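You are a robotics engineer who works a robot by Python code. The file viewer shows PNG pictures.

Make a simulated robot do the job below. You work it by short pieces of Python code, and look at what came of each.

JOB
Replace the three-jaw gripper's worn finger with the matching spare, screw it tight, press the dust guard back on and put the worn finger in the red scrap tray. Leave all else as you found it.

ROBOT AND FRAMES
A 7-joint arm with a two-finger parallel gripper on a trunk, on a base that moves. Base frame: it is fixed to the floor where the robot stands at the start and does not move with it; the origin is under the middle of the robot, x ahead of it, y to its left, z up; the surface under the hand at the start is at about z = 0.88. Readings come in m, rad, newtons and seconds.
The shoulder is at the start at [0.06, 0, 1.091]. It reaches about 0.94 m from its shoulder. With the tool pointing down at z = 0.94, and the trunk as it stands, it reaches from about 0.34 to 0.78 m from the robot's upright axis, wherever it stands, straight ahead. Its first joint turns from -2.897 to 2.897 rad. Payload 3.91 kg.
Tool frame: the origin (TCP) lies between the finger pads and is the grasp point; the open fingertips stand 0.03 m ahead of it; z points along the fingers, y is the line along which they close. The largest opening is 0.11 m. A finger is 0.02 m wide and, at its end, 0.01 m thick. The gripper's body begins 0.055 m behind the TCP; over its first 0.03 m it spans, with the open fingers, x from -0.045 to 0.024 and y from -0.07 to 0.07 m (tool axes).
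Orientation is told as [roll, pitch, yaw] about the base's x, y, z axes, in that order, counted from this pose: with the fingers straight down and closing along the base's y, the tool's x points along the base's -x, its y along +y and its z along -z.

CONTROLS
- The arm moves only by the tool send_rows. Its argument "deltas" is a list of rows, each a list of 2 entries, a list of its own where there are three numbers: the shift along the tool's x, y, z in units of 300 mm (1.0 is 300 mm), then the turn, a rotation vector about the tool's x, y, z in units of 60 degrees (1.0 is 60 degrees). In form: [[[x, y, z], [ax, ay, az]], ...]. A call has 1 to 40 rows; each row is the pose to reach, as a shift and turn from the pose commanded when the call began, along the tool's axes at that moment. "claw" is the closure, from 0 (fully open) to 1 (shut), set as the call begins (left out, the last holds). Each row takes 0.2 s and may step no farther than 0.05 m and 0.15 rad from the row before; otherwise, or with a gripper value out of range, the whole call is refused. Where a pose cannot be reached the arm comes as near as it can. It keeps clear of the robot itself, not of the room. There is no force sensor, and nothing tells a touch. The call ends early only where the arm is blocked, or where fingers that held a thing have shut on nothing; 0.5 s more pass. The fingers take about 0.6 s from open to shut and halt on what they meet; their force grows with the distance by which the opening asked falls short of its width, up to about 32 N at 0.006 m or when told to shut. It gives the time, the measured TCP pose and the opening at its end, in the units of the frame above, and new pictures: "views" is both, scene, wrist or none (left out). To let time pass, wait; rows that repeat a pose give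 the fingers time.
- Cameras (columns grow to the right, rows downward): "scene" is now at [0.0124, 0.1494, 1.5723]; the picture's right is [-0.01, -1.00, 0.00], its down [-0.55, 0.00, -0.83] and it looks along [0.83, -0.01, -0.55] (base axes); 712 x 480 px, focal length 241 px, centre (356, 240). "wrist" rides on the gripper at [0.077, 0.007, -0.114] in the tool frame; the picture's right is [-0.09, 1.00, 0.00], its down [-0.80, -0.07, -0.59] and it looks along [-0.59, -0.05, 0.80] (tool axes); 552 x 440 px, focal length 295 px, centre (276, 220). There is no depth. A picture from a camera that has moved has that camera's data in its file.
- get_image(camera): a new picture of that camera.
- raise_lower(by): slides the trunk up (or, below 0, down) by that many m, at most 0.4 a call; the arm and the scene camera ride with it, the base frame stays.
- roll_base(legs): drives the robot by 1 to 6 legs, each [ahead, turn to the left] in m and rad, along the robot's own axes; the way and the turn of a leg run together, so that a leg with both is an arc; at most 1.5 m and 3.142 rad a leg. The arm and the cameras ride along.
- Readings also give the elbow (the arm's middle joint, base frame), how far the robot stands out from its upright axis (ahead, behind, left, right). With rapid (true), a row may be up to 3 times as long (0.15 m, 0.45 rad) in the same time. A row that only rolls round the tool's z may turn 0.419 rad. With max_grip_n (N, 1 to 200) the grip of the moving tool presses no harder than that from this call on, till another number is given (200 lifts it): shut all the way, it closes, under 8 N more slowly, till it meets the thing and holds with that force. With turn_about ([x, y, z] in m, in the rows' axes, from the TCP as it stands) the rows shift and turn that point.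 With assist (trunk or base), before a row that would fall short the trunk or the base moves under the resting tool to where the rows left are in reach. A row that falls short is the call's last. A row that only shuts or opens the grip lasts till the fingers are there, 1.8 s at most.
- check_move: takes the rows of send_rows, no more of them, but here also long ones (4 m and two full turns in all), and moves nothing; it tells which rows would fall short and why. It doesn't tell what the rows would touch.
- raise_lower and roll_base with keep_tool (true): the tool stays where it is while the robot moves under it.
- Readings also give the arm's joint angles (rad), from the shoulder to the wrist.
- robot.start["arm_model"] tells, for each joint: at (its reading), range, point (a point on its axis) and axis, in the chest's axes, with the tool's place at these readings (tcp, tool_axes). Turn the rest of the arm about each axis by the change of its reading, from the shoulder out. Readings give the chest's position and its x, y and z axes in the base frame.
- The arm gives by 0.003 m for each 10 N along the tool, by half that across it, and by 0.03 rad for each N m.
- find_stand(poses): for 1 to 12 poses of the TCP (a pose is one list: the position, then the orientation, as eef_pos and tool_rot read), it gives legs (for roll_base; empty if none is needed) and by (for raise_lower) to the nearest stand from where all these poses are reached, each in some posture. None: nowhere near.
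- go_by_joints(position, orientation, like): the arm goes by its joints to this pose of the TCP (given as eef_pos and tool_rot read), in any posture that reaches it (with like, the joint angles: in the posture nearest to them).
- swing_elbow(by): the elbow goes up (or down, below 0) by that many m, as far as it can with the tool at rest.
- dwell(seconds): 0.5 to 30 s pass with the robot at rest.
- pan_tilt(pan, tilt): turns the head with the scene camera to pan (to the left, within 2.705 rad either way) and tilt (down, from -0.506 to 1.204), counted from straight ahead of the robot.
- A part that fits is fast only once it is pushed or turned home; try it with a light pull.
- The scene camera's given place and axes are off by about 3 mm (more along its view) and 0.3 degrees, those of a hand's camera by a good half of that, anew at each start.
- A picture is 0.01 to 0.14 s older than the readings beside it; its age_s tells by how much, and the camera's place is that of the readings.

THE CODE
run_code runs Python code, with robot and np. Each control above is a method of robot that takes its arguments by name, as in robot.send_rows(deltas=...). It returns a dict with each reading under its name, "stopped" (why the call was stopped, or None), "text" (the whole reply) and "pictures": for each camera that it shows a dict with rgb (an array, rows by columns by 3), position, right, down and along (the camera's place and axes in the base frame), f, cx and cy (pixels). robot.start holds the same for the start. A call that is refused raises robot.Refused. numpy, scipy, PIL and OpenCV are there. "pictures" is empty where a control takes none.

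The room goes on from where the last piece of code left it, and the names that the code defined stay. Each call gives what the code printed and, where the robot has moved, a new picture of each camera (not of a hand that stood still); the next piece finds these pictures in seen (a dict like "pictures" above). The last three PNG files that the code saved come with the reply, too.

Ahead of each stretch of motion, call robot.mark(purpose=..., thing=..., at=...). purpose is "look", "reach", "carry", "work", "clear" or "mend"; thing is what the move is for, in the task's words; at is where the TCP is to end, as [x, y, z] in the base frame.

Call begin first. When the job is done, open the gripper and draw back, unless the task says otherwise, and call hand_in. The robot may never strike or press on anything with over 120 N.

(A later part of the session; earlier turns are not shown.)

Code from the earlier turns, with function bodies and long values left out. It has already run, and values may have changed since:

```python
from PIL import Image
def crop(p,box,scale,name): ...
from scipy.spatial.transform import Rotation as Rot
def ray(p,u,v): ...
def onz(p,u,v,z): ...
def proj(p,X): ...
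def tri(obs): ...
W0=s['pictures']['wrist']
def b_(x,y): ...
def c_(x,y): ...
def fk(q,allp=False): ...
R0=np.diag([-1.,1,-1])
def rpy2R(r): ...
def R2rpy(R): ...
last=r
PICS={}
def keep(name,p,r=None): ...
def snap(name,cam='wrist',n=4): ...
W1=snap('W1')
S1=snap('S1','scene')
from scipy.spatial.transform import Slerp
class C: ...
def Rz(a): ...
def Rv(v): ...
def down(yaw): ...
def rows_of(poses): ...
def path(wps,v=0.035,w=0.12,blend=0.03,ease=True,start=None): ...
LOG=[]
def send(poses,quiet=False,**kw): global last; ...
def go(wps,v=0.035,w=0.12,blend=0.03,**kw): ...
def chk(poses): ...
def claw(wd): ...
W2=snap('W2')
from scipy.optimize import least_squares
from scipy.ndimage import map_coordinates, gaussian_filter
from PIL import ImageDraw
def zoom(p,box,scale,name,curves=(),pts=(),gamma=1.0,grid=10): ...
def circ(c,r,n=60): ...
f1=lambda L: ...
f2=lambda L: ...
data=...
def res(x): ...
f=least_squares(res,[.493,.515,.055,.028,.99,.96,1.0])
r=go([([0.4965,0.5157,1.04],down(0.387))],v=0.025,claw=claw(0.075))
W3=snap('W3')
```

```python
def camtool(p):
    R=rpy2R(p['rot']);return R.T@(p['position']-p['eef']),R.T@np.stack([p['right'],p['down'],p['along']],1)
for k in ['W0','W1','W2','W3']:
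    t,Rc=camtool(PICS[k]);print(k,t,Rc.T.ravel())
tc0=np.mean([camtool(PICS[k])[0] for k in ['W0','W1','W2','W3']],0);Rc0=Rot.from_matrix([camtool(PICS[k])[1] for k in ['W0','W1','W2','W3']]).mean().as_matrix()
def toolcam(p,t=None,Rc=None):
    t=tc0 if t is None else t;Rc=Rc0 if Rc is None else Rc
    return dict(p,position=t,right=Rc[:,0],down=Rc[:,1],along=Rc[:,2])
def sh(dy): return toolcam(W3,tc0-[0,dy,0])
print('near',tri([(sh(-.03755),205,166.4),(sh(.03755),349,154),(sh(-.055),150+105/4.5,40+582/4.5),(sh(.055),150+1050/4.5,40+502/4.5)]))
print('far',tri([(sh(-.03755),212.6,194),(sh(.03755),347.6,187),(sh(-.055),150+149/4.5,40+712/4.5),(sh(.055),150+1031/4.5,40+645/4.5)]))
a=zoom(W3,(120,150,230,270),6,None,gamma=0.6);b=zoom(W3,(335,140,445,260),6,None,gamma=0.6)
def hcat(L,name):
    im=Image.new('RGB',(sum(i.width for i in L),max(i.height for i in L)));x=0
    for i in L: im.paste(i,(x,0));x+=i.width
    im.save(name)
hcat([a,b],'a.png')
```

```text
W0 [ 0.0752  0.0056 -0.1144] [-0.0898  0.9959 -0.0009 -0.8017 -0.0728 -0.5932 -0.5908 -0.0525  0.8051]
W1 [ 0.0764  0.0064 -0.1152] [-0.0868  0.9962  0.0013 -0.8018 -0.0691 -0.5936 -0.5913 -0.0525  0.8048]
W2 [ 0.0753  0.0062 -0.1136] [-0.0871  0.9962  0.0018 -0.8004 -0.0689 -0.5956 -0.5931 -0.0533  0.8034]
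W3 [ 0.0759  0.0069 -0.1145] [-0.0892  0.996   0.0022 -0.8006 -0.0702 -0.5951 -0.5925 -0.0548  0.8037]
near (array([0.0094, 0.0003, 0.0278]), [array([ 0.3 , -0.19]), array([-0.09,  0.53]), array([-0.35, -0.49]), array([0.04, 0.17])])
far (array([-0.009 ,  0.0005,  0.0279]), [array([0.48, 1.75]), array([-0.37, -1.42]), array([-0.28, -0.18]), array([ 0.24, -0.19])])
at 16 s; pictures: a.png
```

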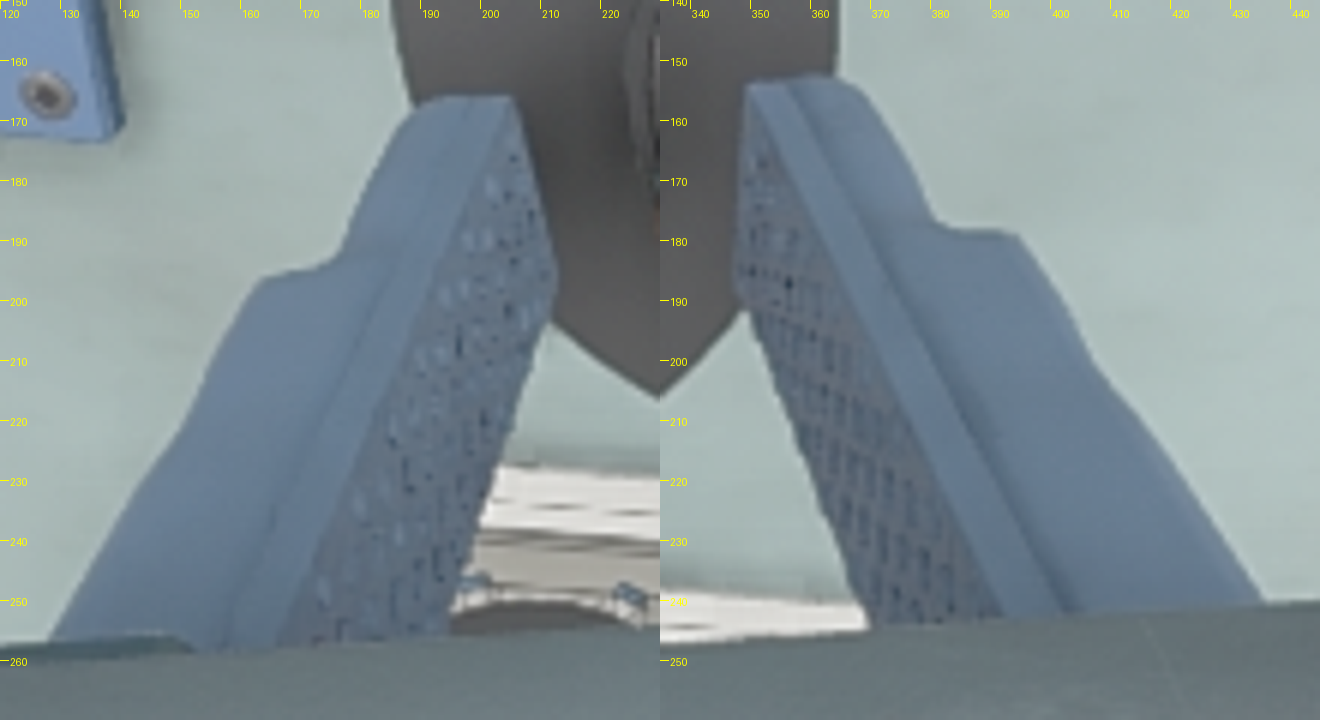

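```python
tc0=np.array([0.0757,0.0066,-0.1145])
Rc0=R0.T@np.stack([W0['right'],W0['down'],W0['along']],1);Rc0=Rot.from_matrix(Rc0).as_matrix()
def tcp_of(p):
    Rw=Rot.from_matrix(np.stack([p['right'],p['down'],p['along']],1)).as_matrix()
    R=Rw@Rc0.T;return np.array(p['position'])-R@tc0,R
for k in ['W0','W1','W2','W3']:
    p,R=tcp_of(PICS[k]);print(k,p,R2rpy(R))
def where(p):
    t,R=tcp_of(p);print('tcp by cam',t,'minus cmd mm',((t-C.p)*1e3).round(2),'rot err',Rot.from_matrix(R@C.R.T).as_rotvec().round(4))
r=go([([0.4962,0.5153,1.0205],None)],v=0.012)
robot.mark(purpose='work',thing='dust guard',at=[0.4962,0.5153,1.11])
r=send([(C.p,C.R)],claw=1.0)
W4=snap('W4');where(W4)
GUARD_GRASP=(C.p.copy(),C.R.copy())
r=go([([0.4962,0.5153,1.045],None)],v=0.005)
W5=snap('W5');where(W5)
hcat([zoom(W4,(160,50,400,260),2.7,None,gamma=0.6,grid=20),zoom(W5,(160,50,400,260),2.7,None,gamma=0.6,grid=20)],'a.png')
```

```text
W0 [0.4811 0.0018 1.1273] [-0.  0. -0.]
W1 [0.3959 0.3747 1.1268] [-0.0012  0.0027  0.389 ]
W2 [0.4924 0.5147 1.0997] [-0.002   0.0013  0.3887]
W3 [0.4964 0.5165 1.0389] [-0.0024  0.0019  0.3866]
t 16.6 pos [0.4967, 0.5161, 1.0228] err mm [0.5 0.8 2.3] rot [0.001, 0.001, 0.387] rerr [ 0.001  0.001 -0.   ] w 0.0751 q [-0.286, 0.639, -0.187, 1.48, 0.129, 1.035, 0.072] chest z 1.0902
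t 17.6 pos [0.4969, 0.5156, 1.0226] err mm [0.7 0.3 2.1] rot [0.0, -0.001, 0.386] rerr [ 0.    -0.001 -0.001] w 0.056 q [-0.288, 0.639, -0.188, 1.482, 0.127, 1.033, 0.072] chest z 1.0901
tcp by cam [0.4963 0.5147 1.0216] minus cmd mm [ 0.1  -0.62  1.14] rot err [-0.0017 -0.0025 -0.001 ]
t 19.1 pos [0.4943, 0.5173, 1.0461] err mm [-1.9  2.   1.1] rot [0.0, -0.001, 0.387] rerr [ 0.    -0.001  0.   ] w 0.056 q [-0.291, 0.611, -0.19, 1.457, 0.12, 1.084, 0.079] chest z 1.0901
tcp by cam [0.4946 0.5161 1.0462] minus cmd mm [-1.58  0.84  1.2 ] rot err [-0.0028 -0.0022  0.0014]
at 19 s; pictures: scene, wrist, a.png
```

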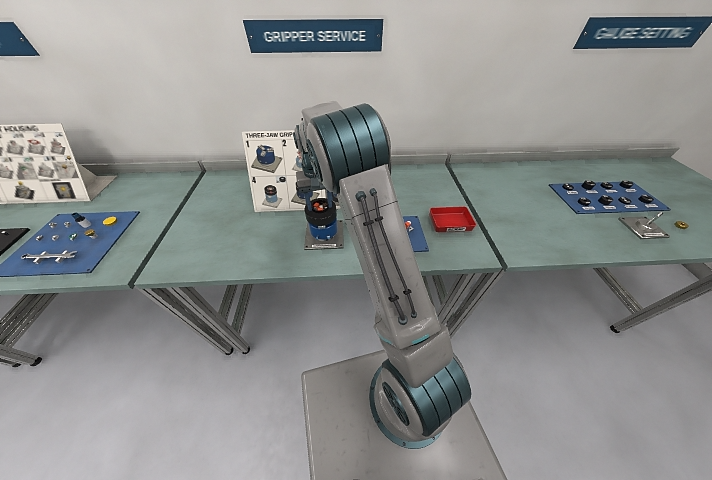

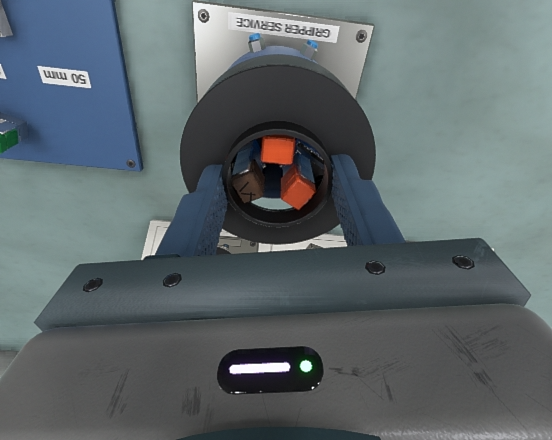

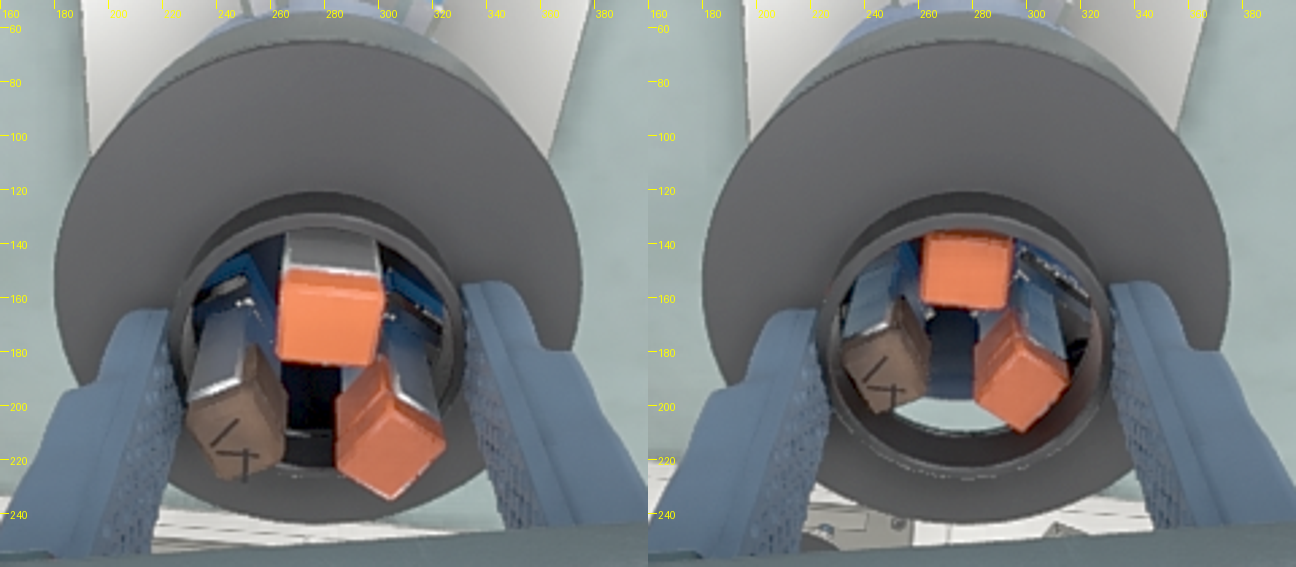

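```python
GS=np.array([0.465,0.675,0.9445])
robot.mark(purpose='carry',thing='dust guard',at=list(GS))
r=go([([0.4962,0.5153,1.125],None),([0.465,0.675,1.125],None),([0.465,0.675,0.96],None)],v=0.03,blend=0.03)
W6=snap('W6');where(W6)
r=go([(GS,None)],v=0.005)
W7=snap('W7');where(W7)
S2=snap('S2','scene');zoom(S2,(220,160,380,280),7,'a.png')
```

```text
t 22.6 pos [0.4647, 0.6765, 0.9607] err mm [-0.3  1.5  0.7] rot [0.0, -0.001, 0.386] rerr [ 0.    -0.001 -0.001] w 0.056 q [-0.483, 0.911, -0.159, 1.15, 0.138, 1.091, 0.323] chest z 1.0903
tcp by cam [0.4654 0.6747 0.9613] minus cmd mm [ 0.39 -0.34  1.32] rot err [-0.0024 -0.0037  0.001 ]
t 24.0 pos [0.4655, 0.6757, 0.9443] err mm [ 0.5  0.7 -0.2] rot [-0.004, -0.002, 0.385] rerr [-0.003 -0.003 -0.002] w 0.056 q [-0.483, 0.93, -0.155, 1.162, 0.14, 1.059, 0.321] chest z 1.0903
tcp by cam [0.4647 0.6746 0.944 ] minus cmd mm [-0.28 -0.4  -0.48] rot err [-0.0037 -0.0028 -0.0005]
at 24 s; pictures: scene, wrist, a.png
```

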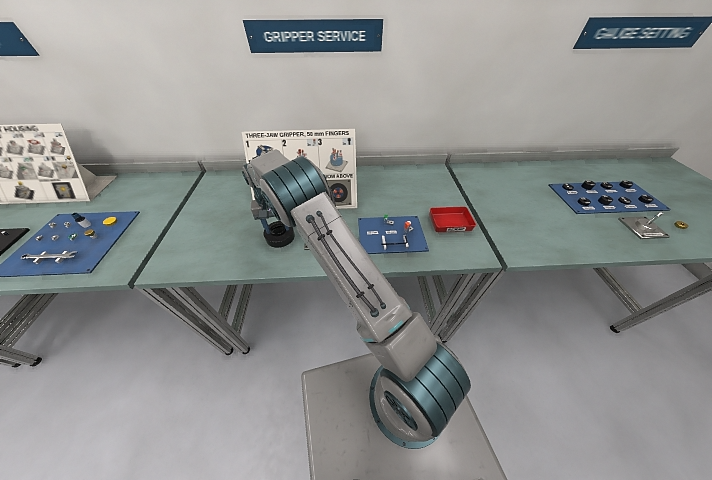

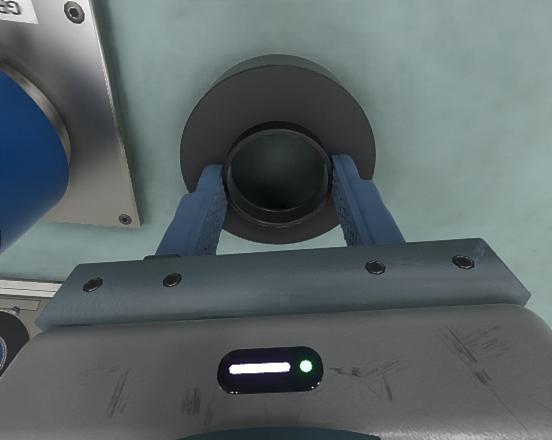

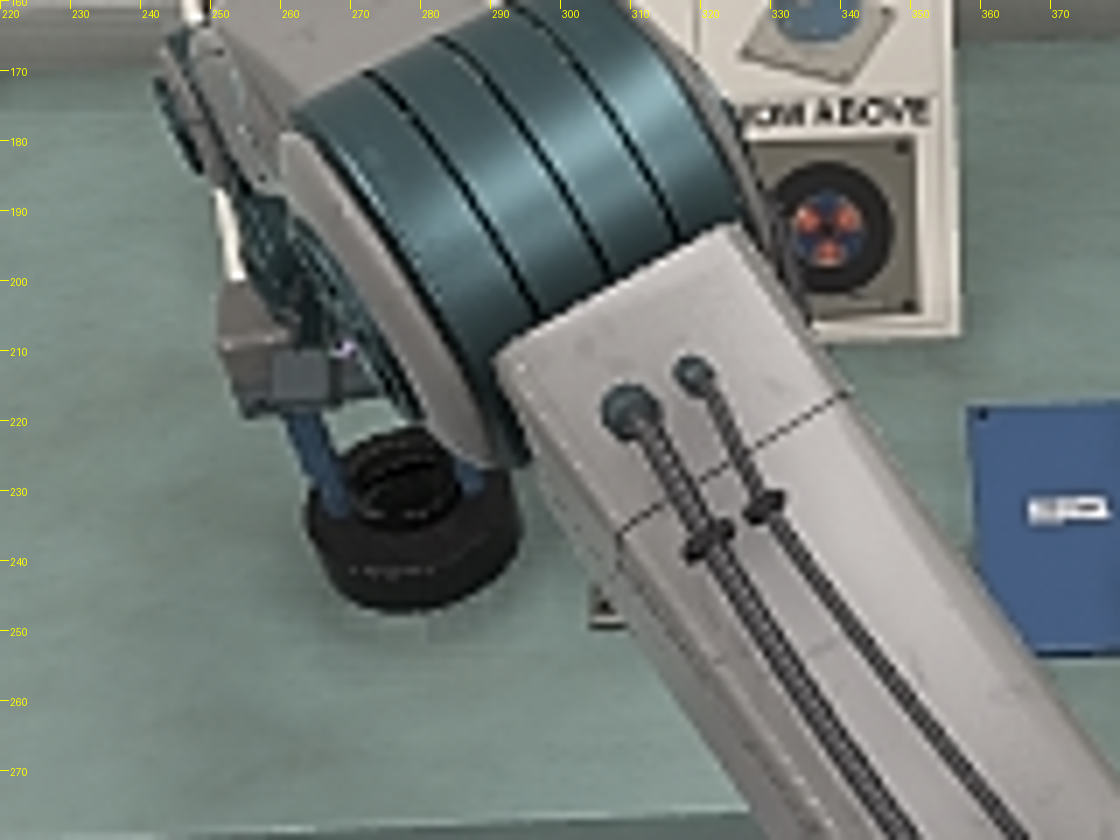

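```python
def gray(p,s=0): 
    g=np.asarray(p['rgb'],float).mean(2);return gaussian_filter(g,s) if s else g
def samp(img,uv): return map_coordinates(img,[uv[...,1]-.5,uv[...,0]-.5],order=1,mode='nearest')
def sweep(pa,pb,xr,yr,zs):
    ga=gray(pa,1)-gray(pa,6);gb=gray(pb,1)-gray(pb,6)
    X,Y=np.meshgrid(np.arange(*xr,.001),np.arange(*yr,.001));o=[]
    for z in zs:
        P=np.stack([X,Y,X*0+z],-1);o.append(np.corrcoef(samp(ga,proj(pa,P)).ravel(),samp(gb,proj(pb,P)).ravel())[0,1])
    return np.array(o)
zs=np.arange(.872,.888,.001)
print(zs);print(sweep(W4,W7,(.39,.52),(.585,.605),zs));print(sweep(W4,W7,(.38,.46),(.745,.79),zs))
dz=0.944-1.0216;c=np.array([0.4647-.0003,0.6746+.001,0])
hcat([zoom(W7,(230,40,330,90),7,None,curves=[circ(c+[0,0,.9901+dz],.0528),circ(c+[0,0,.9561+dz],.0528),circ(c+[0,0,.9601+dz],.0528)],gamma=.7),zoom(W7,(80,140,160,240),7,None)],'a.png')
```

```text
[0.872 0.873 0.874 0.875 0.876 0.877 0.878 0.879 0.88  0.881 0.882 0.883 0.884 0.885 0.886 0.887 0.888]
[-0.163  -0.1533 -0.1397 -0.1243 -0.1065 -0.0856 -0.0615 -0.0378 -0.015   0.0055  0.0229  0.0381  0.0526  0.0657  0.0773  0.0882  0.0954]
[-0.0349 -0.0264 -0.0128  0.0043  0.0229  0.0427  0.0618  0.0783  0.0914  0.1009  0.1081  0.1142  0.1196  0.1242  0.1283  0.1311  0.1315]
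at 24 s; pictures: a.png
```

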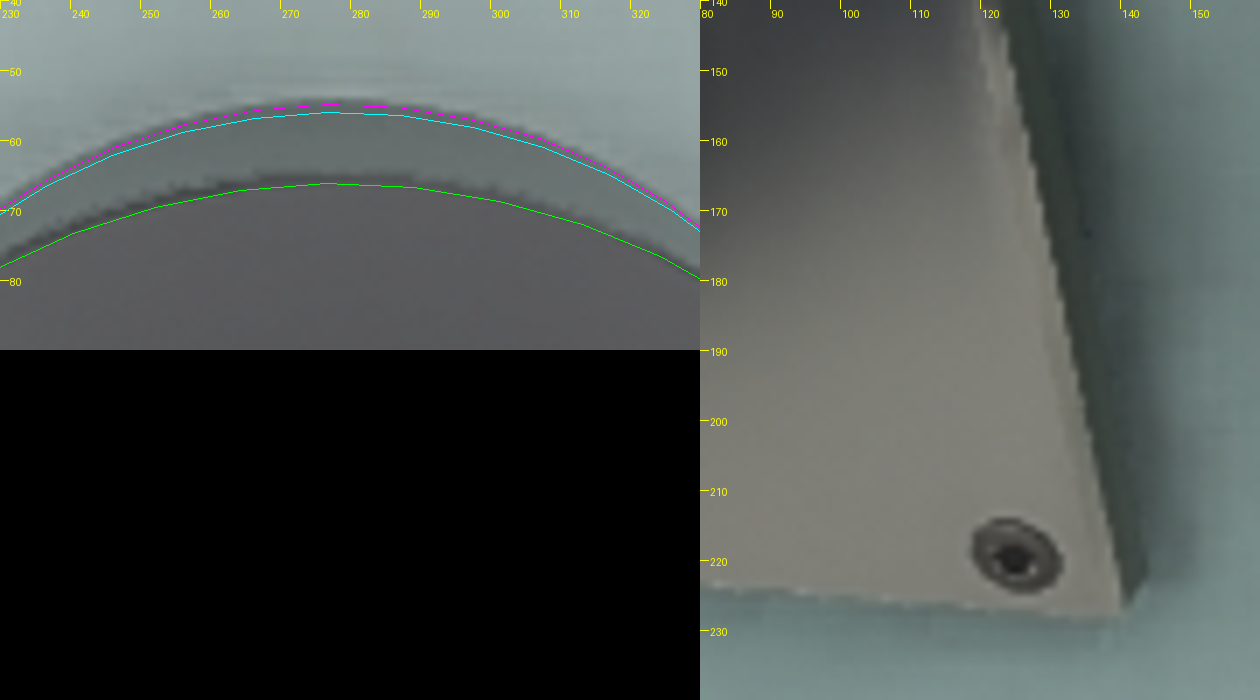

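```python
GS=np.array([0.465,0.675,0.9428])
r=go([(GS,None)],v=0.005)
where(snap('W7b',n=1))
robot.mark(purpose='clear',thing='dust guard',at=[0.465,0.675,1.08])
r=send([(C.p,C.R)],claw=claw(0.075))
W8=snap('W8');where(W8)
robot.mark(purpose='reach',thing='hex key',at=[0.54,0.47,1.07])
r=go([([0.465,0.675,1.085],None),([0.54,0.47,1.07],down(0.25))],v=0.035,blend=0.04)
W9=snap('W9');where(W9)
zoom(W9,(240,10,440,190),6,'a.png',gamma=0.7)
```

```text
t 24.5 pos [0.4655, 0.6754, 0.9432] err mm [0.5 0.4 0.4] rot [-0.004, -0.002, 0.385] rerr [-0.003 -0.003 -0.002] w 0.056 q [-0.483, 0.93, -0.155, 1.162, 0.14, 1.058, 0.323] chest z 1.0903
tcp by cam [0.4648 0.6742 0.944 ] minus cmd mm [-0.22 -0.82  1.15] rot err [-0.0035 -0.0032 -0.001 ]
t 25.1 pos [0.4655, 0.6757, 0.9431] err mm [0.5 0.7 0.3] rot [-0.004, -0.002, 0.385] rerr [-0.003 -0.003 -0.002] w 0.0749 q [-0.483, 0.932, -0.155, 1.161, 0.14, 1.058, 0.323] chest z 1.0903
tcp by cam [0.4647 0.6744 0.9439] minus cmd mm [-0.31 -0.62  1.06] rot err [-0.0036 -0.0033 -0.0009]
t 27.9 pos [0.5412, 0.4709, 1.0715] err mm [1.2 0.9 1.5] rot [-0.001, -0.001, 0.251] rerr [-0.001 -0.001  0.001] w 0.0749 q [-0.188, 0.635, -0.209, 1.342, 0.133, 1.178, 0.103] chest z 1.0903
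tcp by cam [0.5391 0.4687 1.0708] minus cmd mm [-0.95 -1.32  0.84] rot err [-0.0028 -0.0036  0.0035]
at 28 s; pictures: scene, wrist, a.png
```

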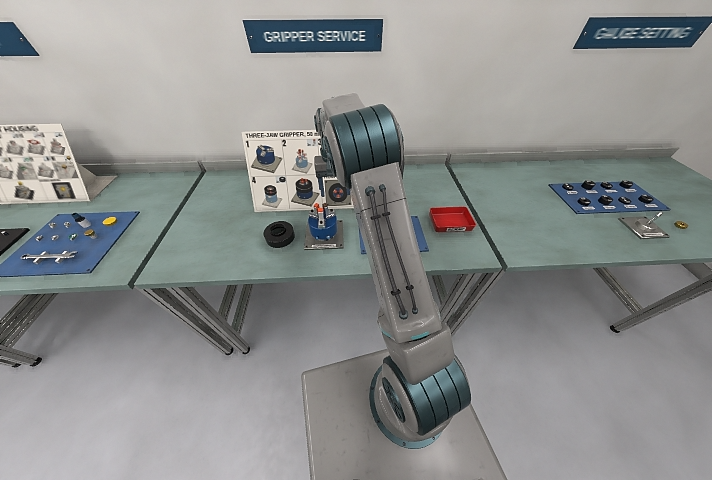

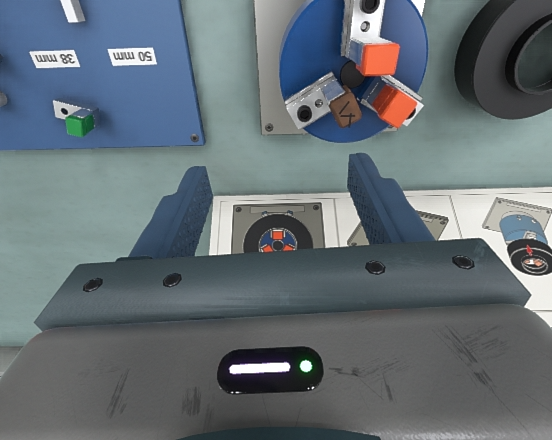

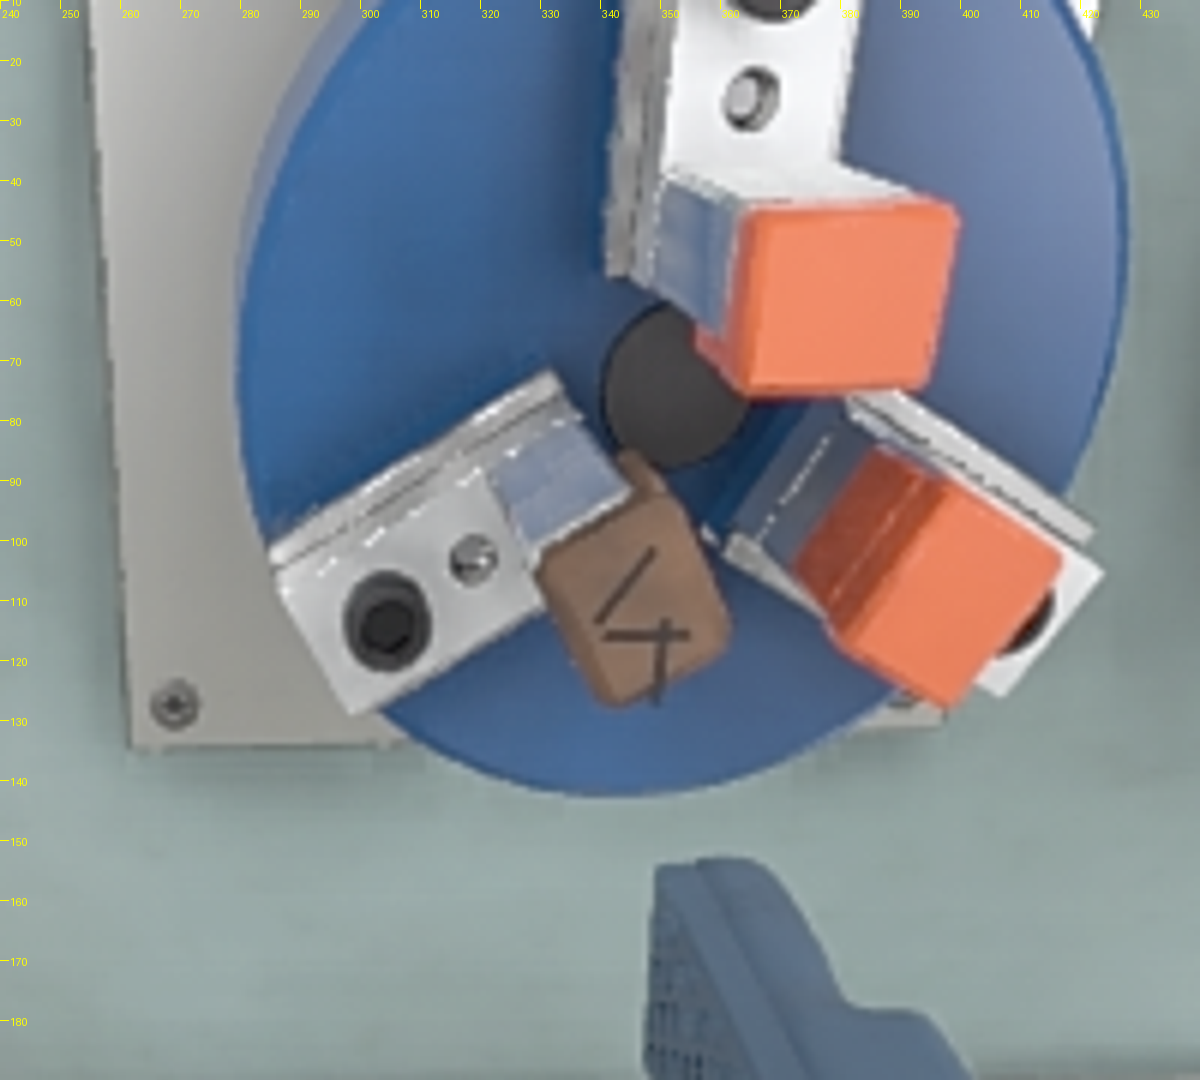

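```python
W9=snap('W9',n=16);where(W9)
def zoomc(p,box,scale,name,lo,hi,**kw):
    q=dict(p);q['rgb']=np.clip((np.asarray(p['rgb'],float)-lo)/(hi-lo)*255,0,255);return zoom(q,box,scale,name,**kw)
hcat([zoomc(W9,(292,101,318,127),24,None,0,60,grid=2),zoomc(W9,(355,0,385,26),24,None,0,60,grid=2)],'a.png')
S3=snap('S3','scene');zoom(S3,(295,190,355,255),15,'b.png')
zoom(W9,(340,170,552,300),5,'c.png')
for z in (.975,.98,.985,.99):
    print(z,'screw',onz(W9,304.8,114,z),'pin',onz(W9,319,103.2,z),'pin2',onz(W9,365.3,26.4,z),'corners',onz(W9,286.5,108,z),onz(W9,298.5,129,z),onz(W9,423.8,105.3,z),onz(W9,406.7,126,z))
W0=PICS['W0']
print('key short tip',tri([(W0,*c_(446,448)),(W1,40+414/5,70+378/5)]))
for z in (.903,.908):
    print('bend',onz(W1,40+388/5,70+238/5,z),'end',onz(W1,40+798/5,70+280/5,z),'tip',onz(W1,40+414/5,70+378/5,z))
print('rest corner',tri([(W0,*c_(460,483)),(W1,40+450/5,70+412/5)]),tri([(W0,*c_(489,210)),(W1,40+408/5,70+178/5)]))
```

```text
tcp by cam [0.5391 0.4687 1.0708] minus cmd mm [-0.95 -1.32  0.84] rot err [-0.0028 -0.0036  0.0035]
0.975 screw [0.5236 0.4863 0.975 ] pin [0.5149 0.4943 0.975 ] pin2 [0.4675 0.5105 0.975 ] corners [0.5217 0.4729 0.975 ] [0.5347 0.4842 0.975 ] [0.5044 0.5656 0.975 ] [0.5198 0.5601 0.975 ]
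0.98 screw [0.5222 0.4856 0.98  ] pin [0.5137 0.4934 0.98  ] pin2 [0.4674 0.5092 0.98  ] corners [0.5203 0.4725 0.98  ] [0.533  0.4835 0.98  ] [0.5034 0.563  0.98  ] [0.5185 0.5577 0.98  ]
0.985 screw [0.5207 0.4849 0.985 ] pin [0.5124 0.4925 0.985 ] pin2 [0.4673 0.5079 0.985 ] corners [0.5189 0.4721 0.985 ] [0.5314 0.4829 0.985 ] [0.5025 0.5604 0.985 ] [0.5172 0.5552 0.985 ]
0.99 screw [0.5193 0.4842 0.99  ] pin [0.5112 0.4916 0.99  ] pin2 [0.4672 0.5066 0.99  ] corners [0.5175 0.4717 0.99  ] [0.5297 0.4822 0.99  ] [0.5015 0.5578 0.99  ] [0.5158 0.5527 0.99  ]
key short tip (array([0.5105, 0.2174, 0.903 ]), [array([-0.09, -0.38]), array([0.04, 0.37])])
bend [0.477  0.2117 0.903 ] end [0.4591 0.3019 0.903 ] tip [0.5101 0.2174 0.903 ]
bend [0.4748 0.2138 0.908 ] end [0.4571 0.3027 0.908 ] tip [0.5073 0.2194 0.908 ]
rest corner (array([0.5192, 0.2246, 0.8999]), [array([-0.14, -0.68]), array([0.04, 0.64])]) (array([0.4645, 0.2144, 0.8987]), [array([-0.1 , -0.85]), array([0.1 , 0.77])])
at 28 s; pictures: a.png, b.png, c.png
```

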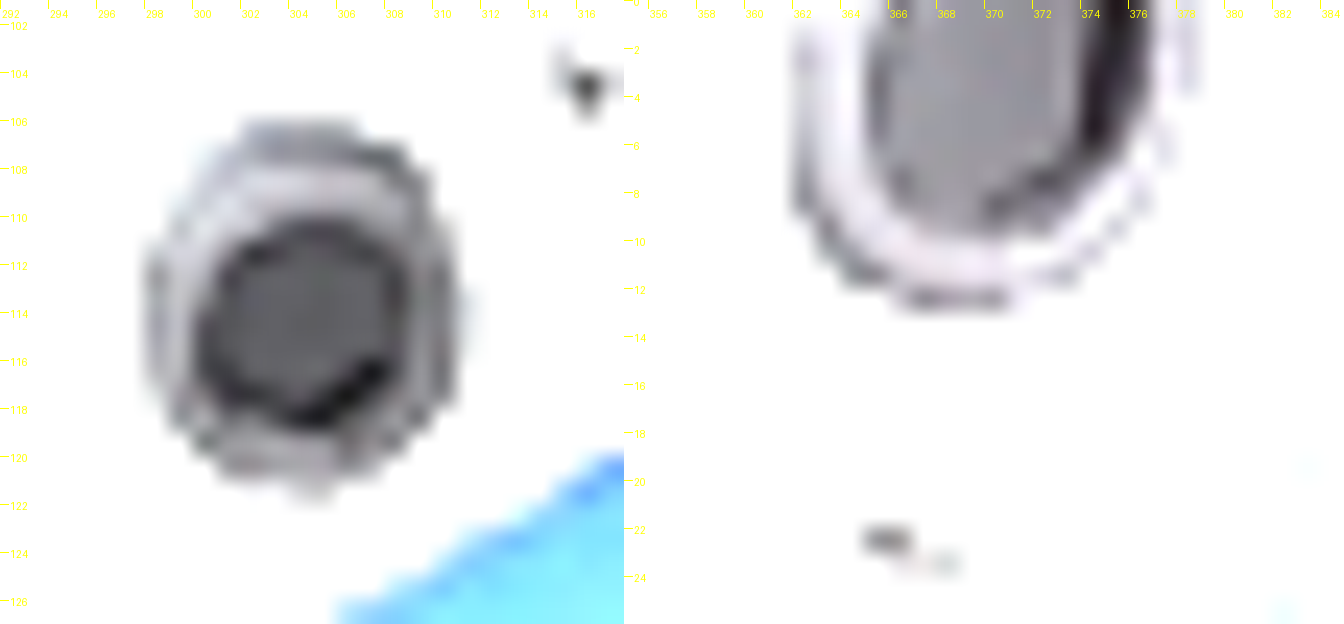

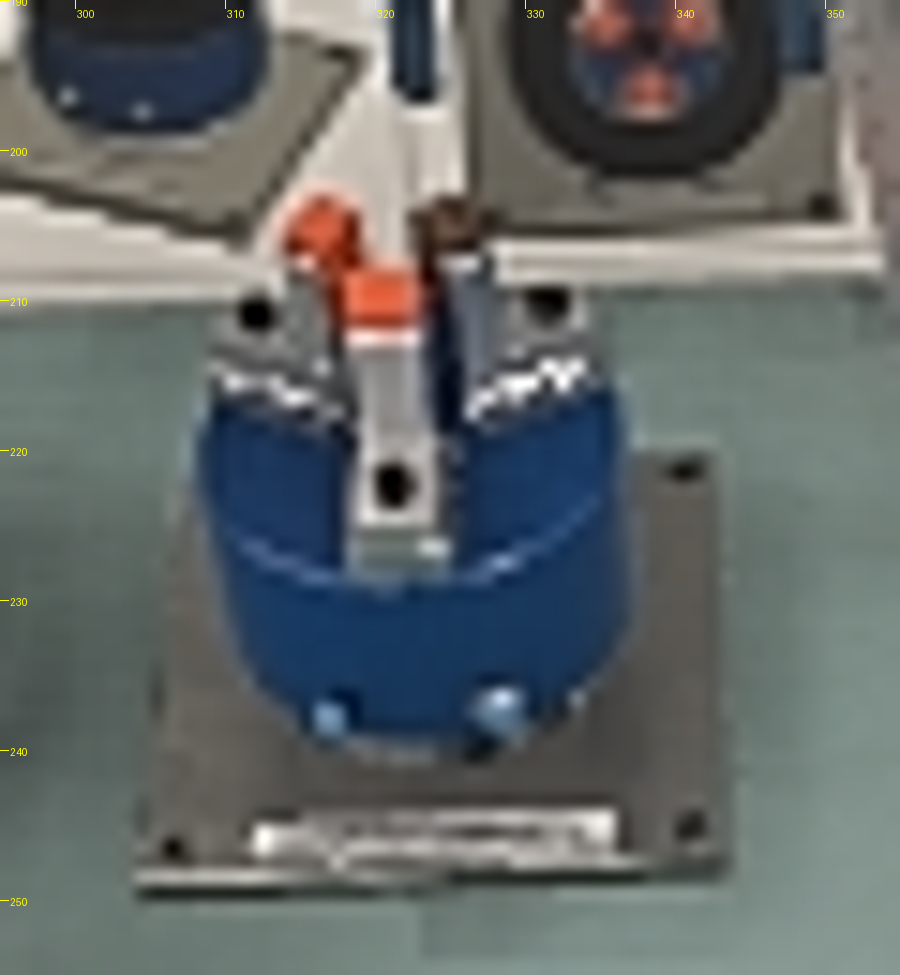

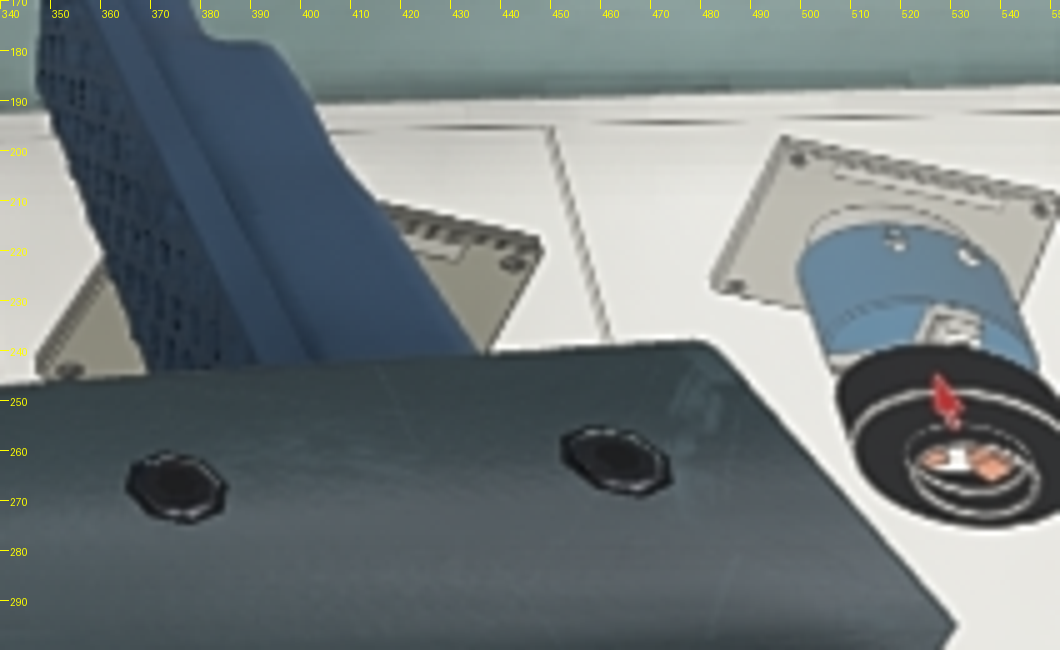

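```python
TA=np.radians(11.0)
Z=np.array([0,0,1.]);dirv=lambda a:np.array([np.cos(a),np.sin(a),0.])
Xp,Yp=dirv(TA),dirv(TA+np.pi/2)
TH=np.radians(30)
Rpick=Rv(-Yp*TH)@down(TA+np.pi/2);print(Rpick)
G=np.array([0.478,0.214,0.903])+0.055*Yp
pre=G-Rpick[:,2]*(0.021+0.07)
P=path([([0.47,0.33,1.06],Rv(-Yp*TH*.6)@down(1.2)),(pre,Rpick)],v=0.035,w=0.135)
chk(P)
robot.mark(purpose='reach',thing='hex key',at=list(G-Rpick[:,2]*0.021))
r=send(P,claw=claw(0.016))
K1=snap('K1',n=8);where(K1)
zoom(K1,(130,10,370,220),5,'a.png',gamma=0.7)
```

```text
[[ 0.1908 -0.8501  0.4908]
 [-0.9816 -0.1652  0.0954]
 [ 0.     -0.5    -0.866 ]]
every row is in reach
t 31.0 pos [0.4216, 0.2607, 0.9833] err mm [-1.2  1.4  1.5] rot [-0.522, 0.001, 1.762] rerr [-0.001  0.001 -0.001] w 0.0159 q [0.52, 0.229, 0.234, 2.436, -0.031, -0.038, -1.649] chest z 1.0901
tcp by cam [0.4238 0.2596 0.9815] minus cmd mm [ 0.96  0.34 -0.35] rot err [-0.0026 -0.0009 -0.0006]
at 31 s; pictures: scene, wrist, a.png
```

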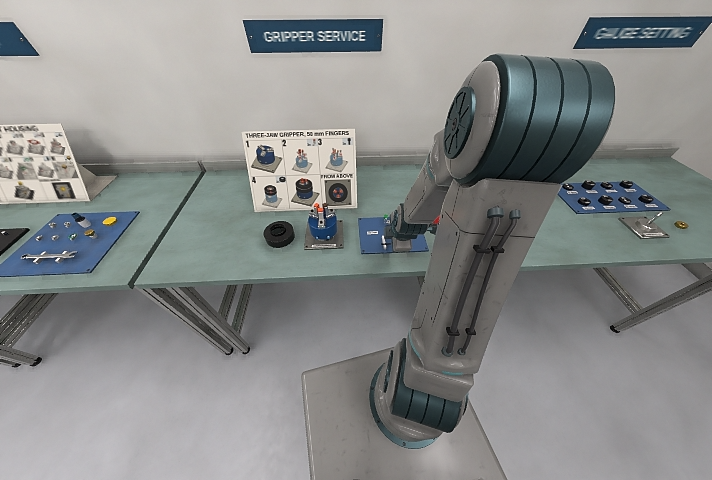

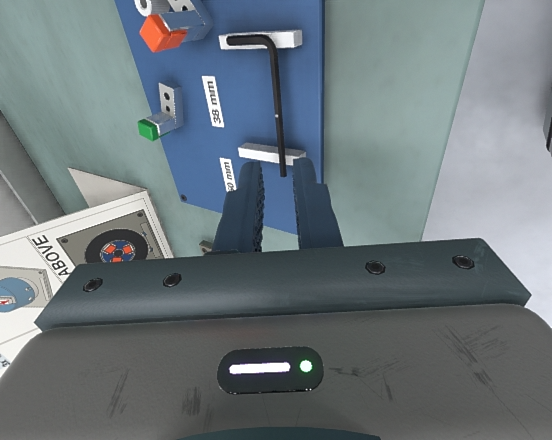

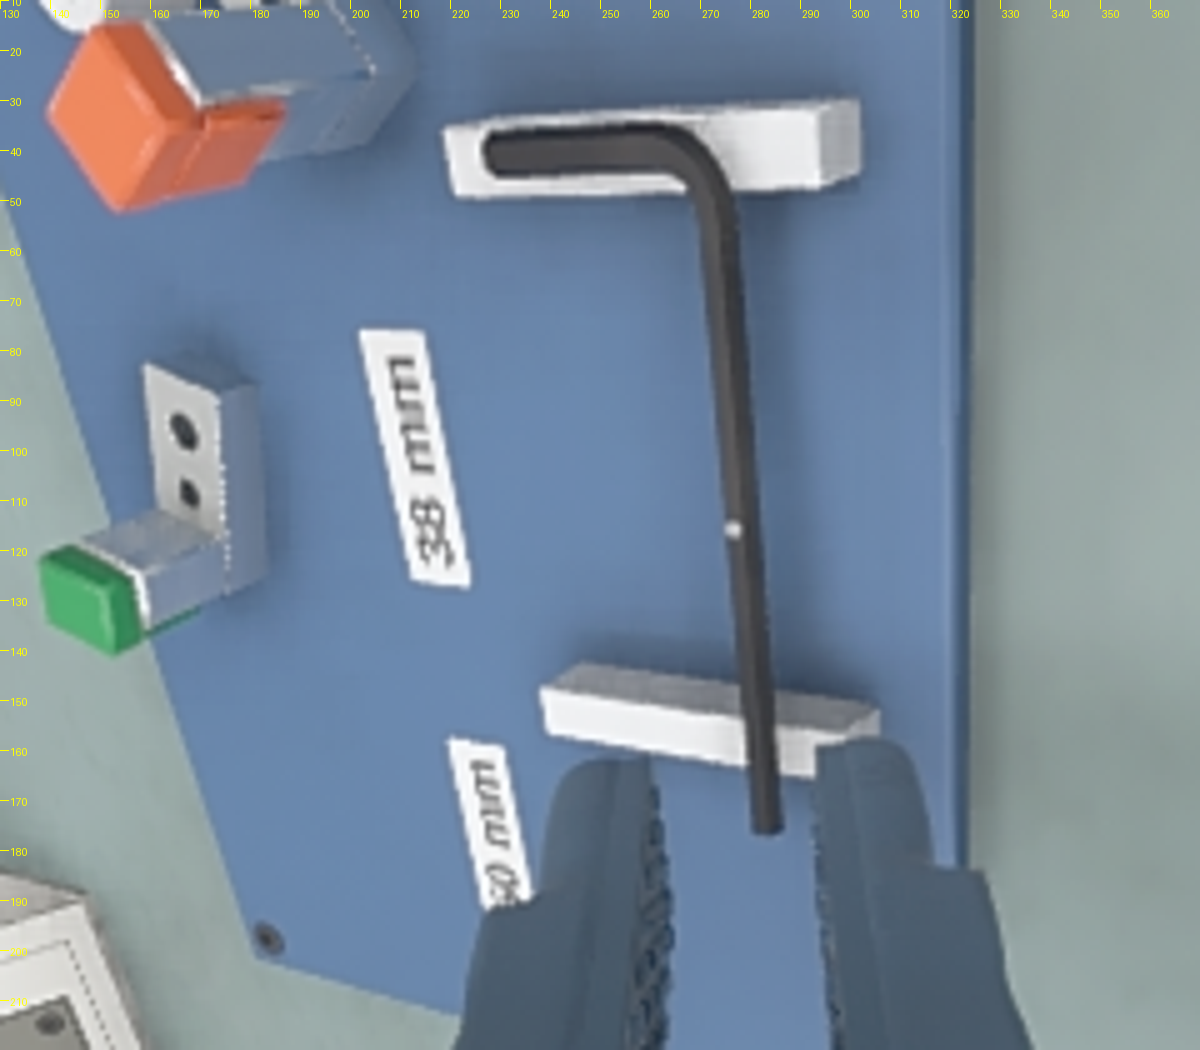

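```python
hcat([zoomc(K1,(222,28,284,76),12,None,0,70,grid=5),zoomc(K1,(266,105,294,181),12,None,0,70,grid=5)],'a.png')
def edge_search(img,uv,n,rad,pol,step=0.1):
    """along the 2D normals n from uv find the strongest edge; pol +1: brighter along n, -1 darker, 0 any. img may be colour"""
    ts=np.arange(-rad,rad+1e-9,step)
    pts=uv[:,None,:]+ts[None,:,None]*n[:,None,:]
    if img.ndim==2:
        g=samp(img,pts+.5*n[:,None,:])-samp(img,pts-.5*n[:,None,:]);g=np.abs(g) if pol==0 else g*pol
    else:
        g=np.sqrt(sum((samp(img[...,c],pts+.5*n[:,None,:])-samp(img[...,c],pts-.5*n[:,None,:]))**2 for c in range(3))/3)
    i=g.argmax(1);o=[]
    for k in range(len(uv)):
        m=np.abs(ts-ts[i[k]])<1.3;w=np.clip(g[k,m]-0.5*g[k,i[k]],0,None)+1e-9;o.append((w*ts[m]).sum()/w.sum())
    o=np.array(o);return uv+o[:,None]*n,g[np.arange(len(uv)),i]
def bar_pts(p,A,B,rad3,n=20,sr=2.5):
    """centre line points (pixels) of a dark bar between 3D points A,B"""
    X=A+(B-A)*np.linspace(0,1,n)[:,None];uv=proj(p,X);t=uv[-1]-uv[0];t/=np.linalg.norm(t);nn=np.tile([-t[1],t[0]],(n,1))
    rp=(rad3*p['f']/((X-p['position'])@p['along']))[:,None];g=gray(p,0.5)
    e1,s1=edge_search(g,uv+nn*rp,nn,sr,1);e2,s2=edge_search(g,uv-nn*rp,-nn,sr,1)
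    def dist(e):
        o=[]
        for u,v in e:
            oo,d=ray(p,u,v);m=np.cross(d,(B-A));m/=np.linalg.norm(m);o.append(m@(oo-A))
        return np.array(o)
    return (e1+e2)/2,np.abs(dist(e1)-dist(e2))
def line_res(p,A,B,pts):
    a,b=proj(p,A),proj(p,B);t=(b-a)/np.linalg.norm(b-a);return (pts-a)@np.array([-t[1],t[0]])
def fit_key_flat(pics,x0,fixz=None):
    x=np.array(x0,float)
    for it in range(3):
        O=x[:3];b=dirv(x[3]);a=dirv(x[3]+np.pi/2);obs=[]
        for p in pics:
            l,wl=bar_pts(p,O+a*.010,O+a*.04,.0026);sh_,ws=bar_pts(p,O+b*.009,O+b*.027,.0026,10);obs.append((p,l,sh_,wl.mean(),ws.mean()))
        def rs(x,sep=False):
            O=x[:3];b=dirv(x[3]);a=dirv(x[3]+np.pi/2)
            o=[r_ for p,l,s_,_,_ in obs for r_ in (line_res(p,O,O+a*.05,l),line_res(p,O,O+b*.03,s_))]
            return o if sep else np.concatenate(o+([[1e5*(x[2]-fixz)]] if fixz else []))
        x=least_squares(rs,x,loss='soft_l1',f_scale=.3,x_scale=[.001,.001,.001,.02]).x
    print(x,np.degrees(x[3]),[round(r_.mean(),2) for r_ in rs(x,True)],[(round(o[3]*1e3,2),round(o[4]*1e3,2)) for o in obs]);return x
kx=fit_key_flat([W0,W1,K1],[0.479,0.213,0.903,TA])
fit_key_flat([W1,K1],kx);fit_key_flat([W0,K1],kx)
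print(onz(K1,283.5,176.3,kx[2])-kx[:3],onz(K1,228,40.8,kx[2])-kx[:3])
print('dot',tri([(W0,*c_(708,220)),(W1,40+584/5,70+262/5),(K1,276.6,115.7)]))
print('blue screw',tri([(W1,40+1042/5,70+767/5),(W2,150,146.5),(K1,183.7,197.7),(W3,127.8,165.9)]))
```

```text
[0.478  0.211  0.9012 0.2155] 12.346234521301028 [np.float64(1.39), np.float64(-0.28), np.float64(0.12), np.float64(0.5), np.float64(-0.49), np.float64(-0.69)] [(np.float64(5.25), np.float64(4.69)), (np.float64(5.13), np.float64(4.59)), (np.float64(5.03), np.float64(3.72))]
[0.4767 0.2106 0.9016 0.1905] 10.91407179877951 [np.float64(-0.31), np.float64(-0.36), np.float64(0.1), np.float64(0.05)] [(np.float64(3.05), np.float64(4.14)), (np.float64(4.94), np.float64(5.46))]
[0.4774 0.2107 0.901  0.1965] 11.258399452710162 [np.float64(1.33), np.float64(-0.83), np.float64(-0.21), np.float64(0.18)] [(np.float64(4.63), np.float64(4.7)), (np.float64(4.96), np.float64(5.48))]
[-0.0185  0.09    0.    ] [0.0318 0.006  0.    ]
dot (array([0.4692, 0.2549, 0.9041]), [array([-0.73, -0.87]), array([0.09, 0.24]), array([-1.15,  0.75])])
blue screw (array([0.5925, 0.3917, 0.8855]), [array([0.  , 0.11]), array([ 0.27, -0.68]), array([-0.54, -0.18]), array([0.09, 0.1 ])])
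at 31 s; pictures: a.png
```

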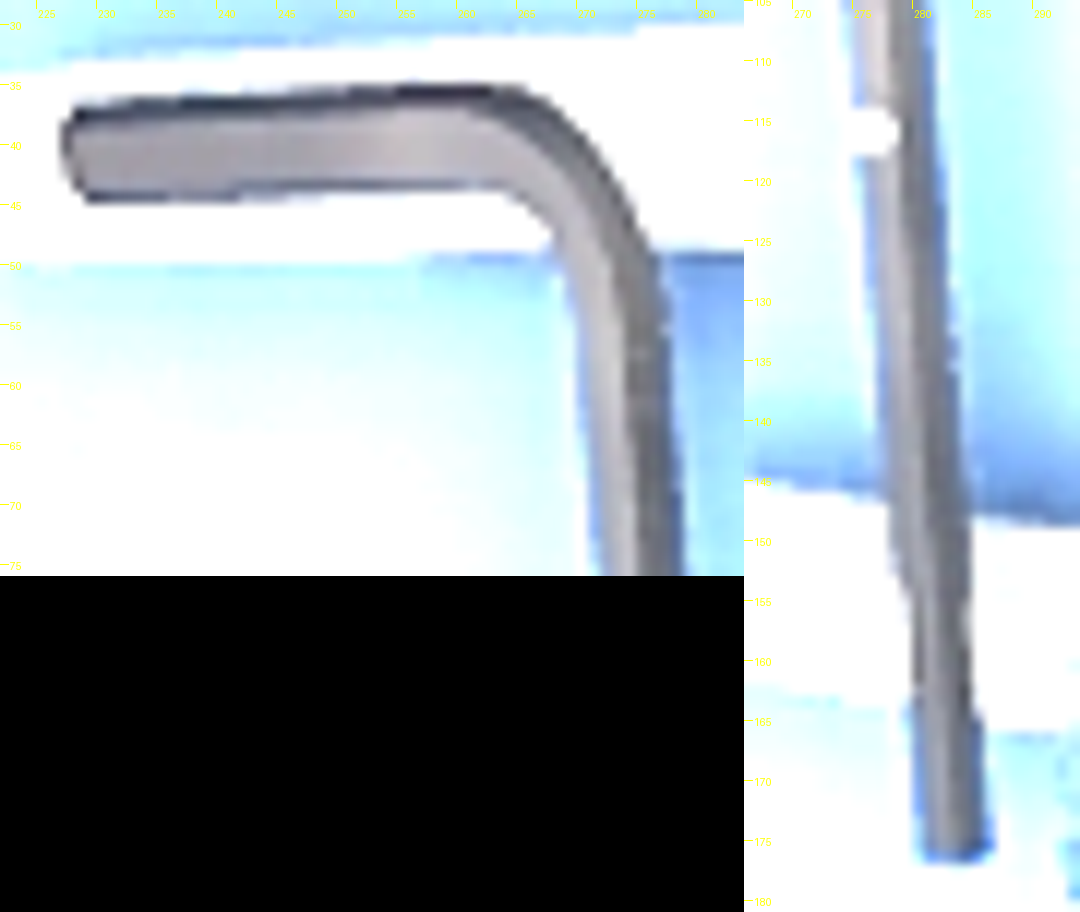

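```python
KO=np.array([0.4773,0.2107,0.9013]);KA=np.radians(11.1)
kb,ka=dirv(KA),dirv(KA+np.pi/2)
print('rest2',(onz(K1,270,151,.8988)-KO)@ka,(onz(K1,270,161,.8988)-KO)@ka,'rest1',(onz(K1,285,32,.8988)-KO)@ka,(onz(K1,285,48,.8988)-KO)@ka, 'b range',(onz(K1,293.5,40,.8988)-KO)@kb,(onz(K1,220,42,.8988)-KO)@kb)
G=KO+0.055*ka
Tg=G-Rpick[:,2]*0.0215
r=go([(Tg-Rpick[:,2]*0.012,Rpick)],v=0.02)
K2=snap('K2',n=8);where(K2)
kx=fit_key_flat([K2],[*KO,KA],fixz=KO[2]);fit_key_flat([K1,K2],kx)
print('dot',proj(K2,[0.4692,0.2549,0.9041]))
zoom(K2,(180,30,340,220),5.5,'a.png',gamma=0.7)
```

```text
rest2 0.07362695528751856 0.08210520686054927 rest1 -0.0028930016884402324 0.0052418696143112465 b range -0.013125504256229012 0.041889991352134094
t 32.2 pos [0.4514, 0.263, 0.9293] err mm [ 1.1  1.5 -1. ] rot [-0.521, 0.0, 1.757] rerr [-0.     0.003 -0.006] w 0.0159 q [0.426, 0.419, 0.134, 2.374, -0.024, -0.166, -1.663] chest z 1.0901
tcp by cam [0.4518 0.2612 0.9306] minus cmd mm [ 1.55 -0.26  0.34] rot err [-0.0027  0.0013 -0.0033]
[0.4784 0.2108 0.9013 0.1937] 11.10032746630589 [np.float64(0.0), np.float64(-0.0)] [(np.float64(5.03), np.float64(5.62))]
[0.4778 0.2106 0.902  0.194 ] 11.116187474575256 [np.float64(-1.54), np.float64(-0.17), np.float64(0.37), np.float64(0.13)] [(np.float64(4.94), np.float64(5.45)), (np.float64(5.0), np.float64(5.59))]
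dot [273.422  157.9086]
at 32 s; pictures: scene, wrist, a.png
```

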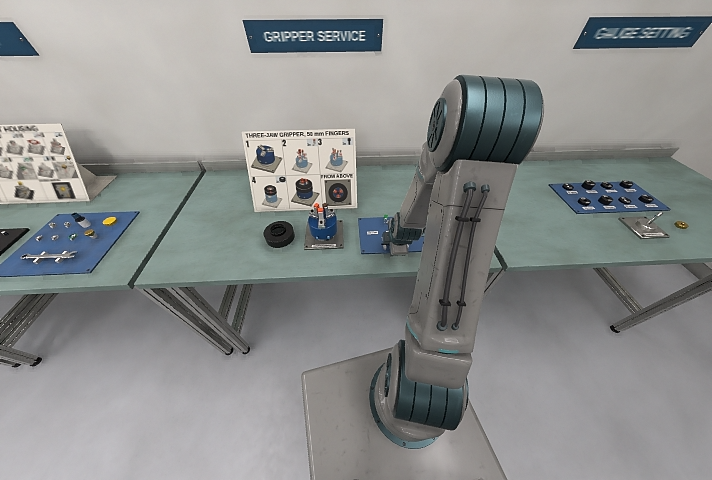

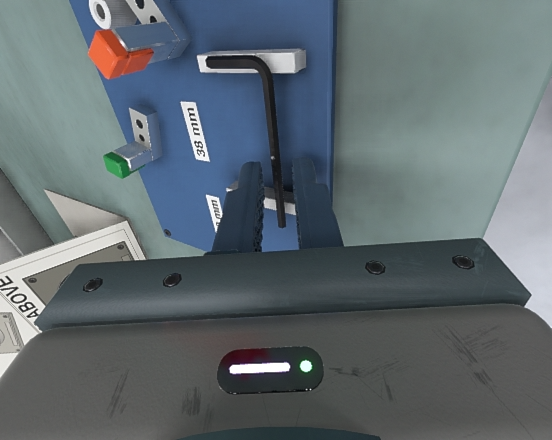

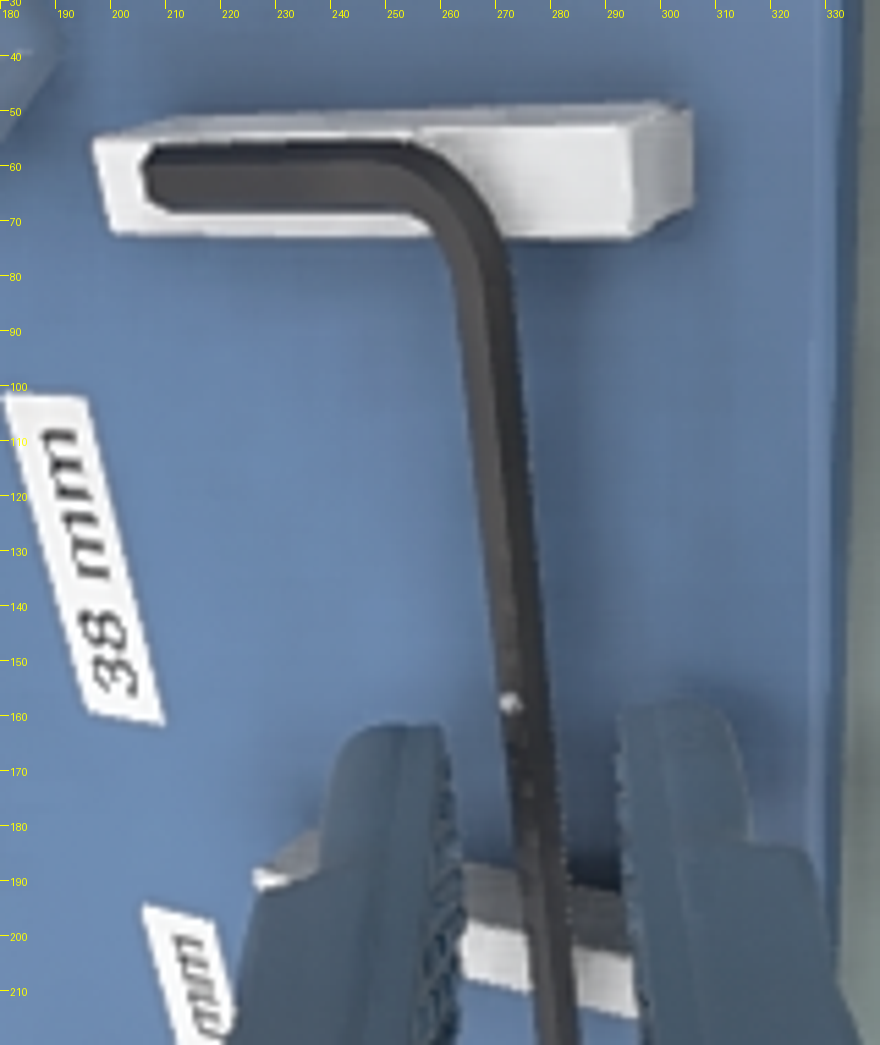

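```python
r=go([(Tg-Rpick[:,1]*0.0005,Rpick)],v=0.008)
K3=snap('K3',n=8);where(K3)
r=send([(C.p,C.R)],claw=1.0)
K4=snap('K4',n=8);where(K4)
KEY_GRASP=(C.p.copy(),C.R.copy())
hcat([zoom(K3,(190,40,330,220),4.8,None,gamma=0.7),zoom(K4,(190,40,330,220),4.8,None,gamma=0.7)],'a.png')
```

```text
t 33.0 pos [0.4562, 0.2626, 0.924] err mm [-0.4 -0.1  3.8] rot [-0.521, 0.0, 1.757] rerr [-0.     0.003 -0.006] w 0.0158 q [0.417, 0.449, 0.126, 2.356, -0.024, -0.178, -1.663] chest z 1.0904
tcp by cam [0.4567 0.2615 0.9224] minus cmd mm [ 0.07 -1.22  2.25] rot err [-0.0006 -0.0007 -0.0037]
t 33.6 pos [0.456, 0.2626, 0.9231] err mm [-0.6 -0.1  2.9] rot [-0.523, -0.001, 1.766] rerr [0.001 0.001 0.003] w 0.0042 q [0.428, 0.449, 0.134, 2.354, -0.037, -0.176, -1.665] chest z 1.0902
tcp by cam [0.4576 0.2627 0.923 ] minus cmd mm [1.02 0.   2.87] rot err [-0.0019 -0.0013  0.0056]
at 34 s; pictures: scene, wrist, a.png
```

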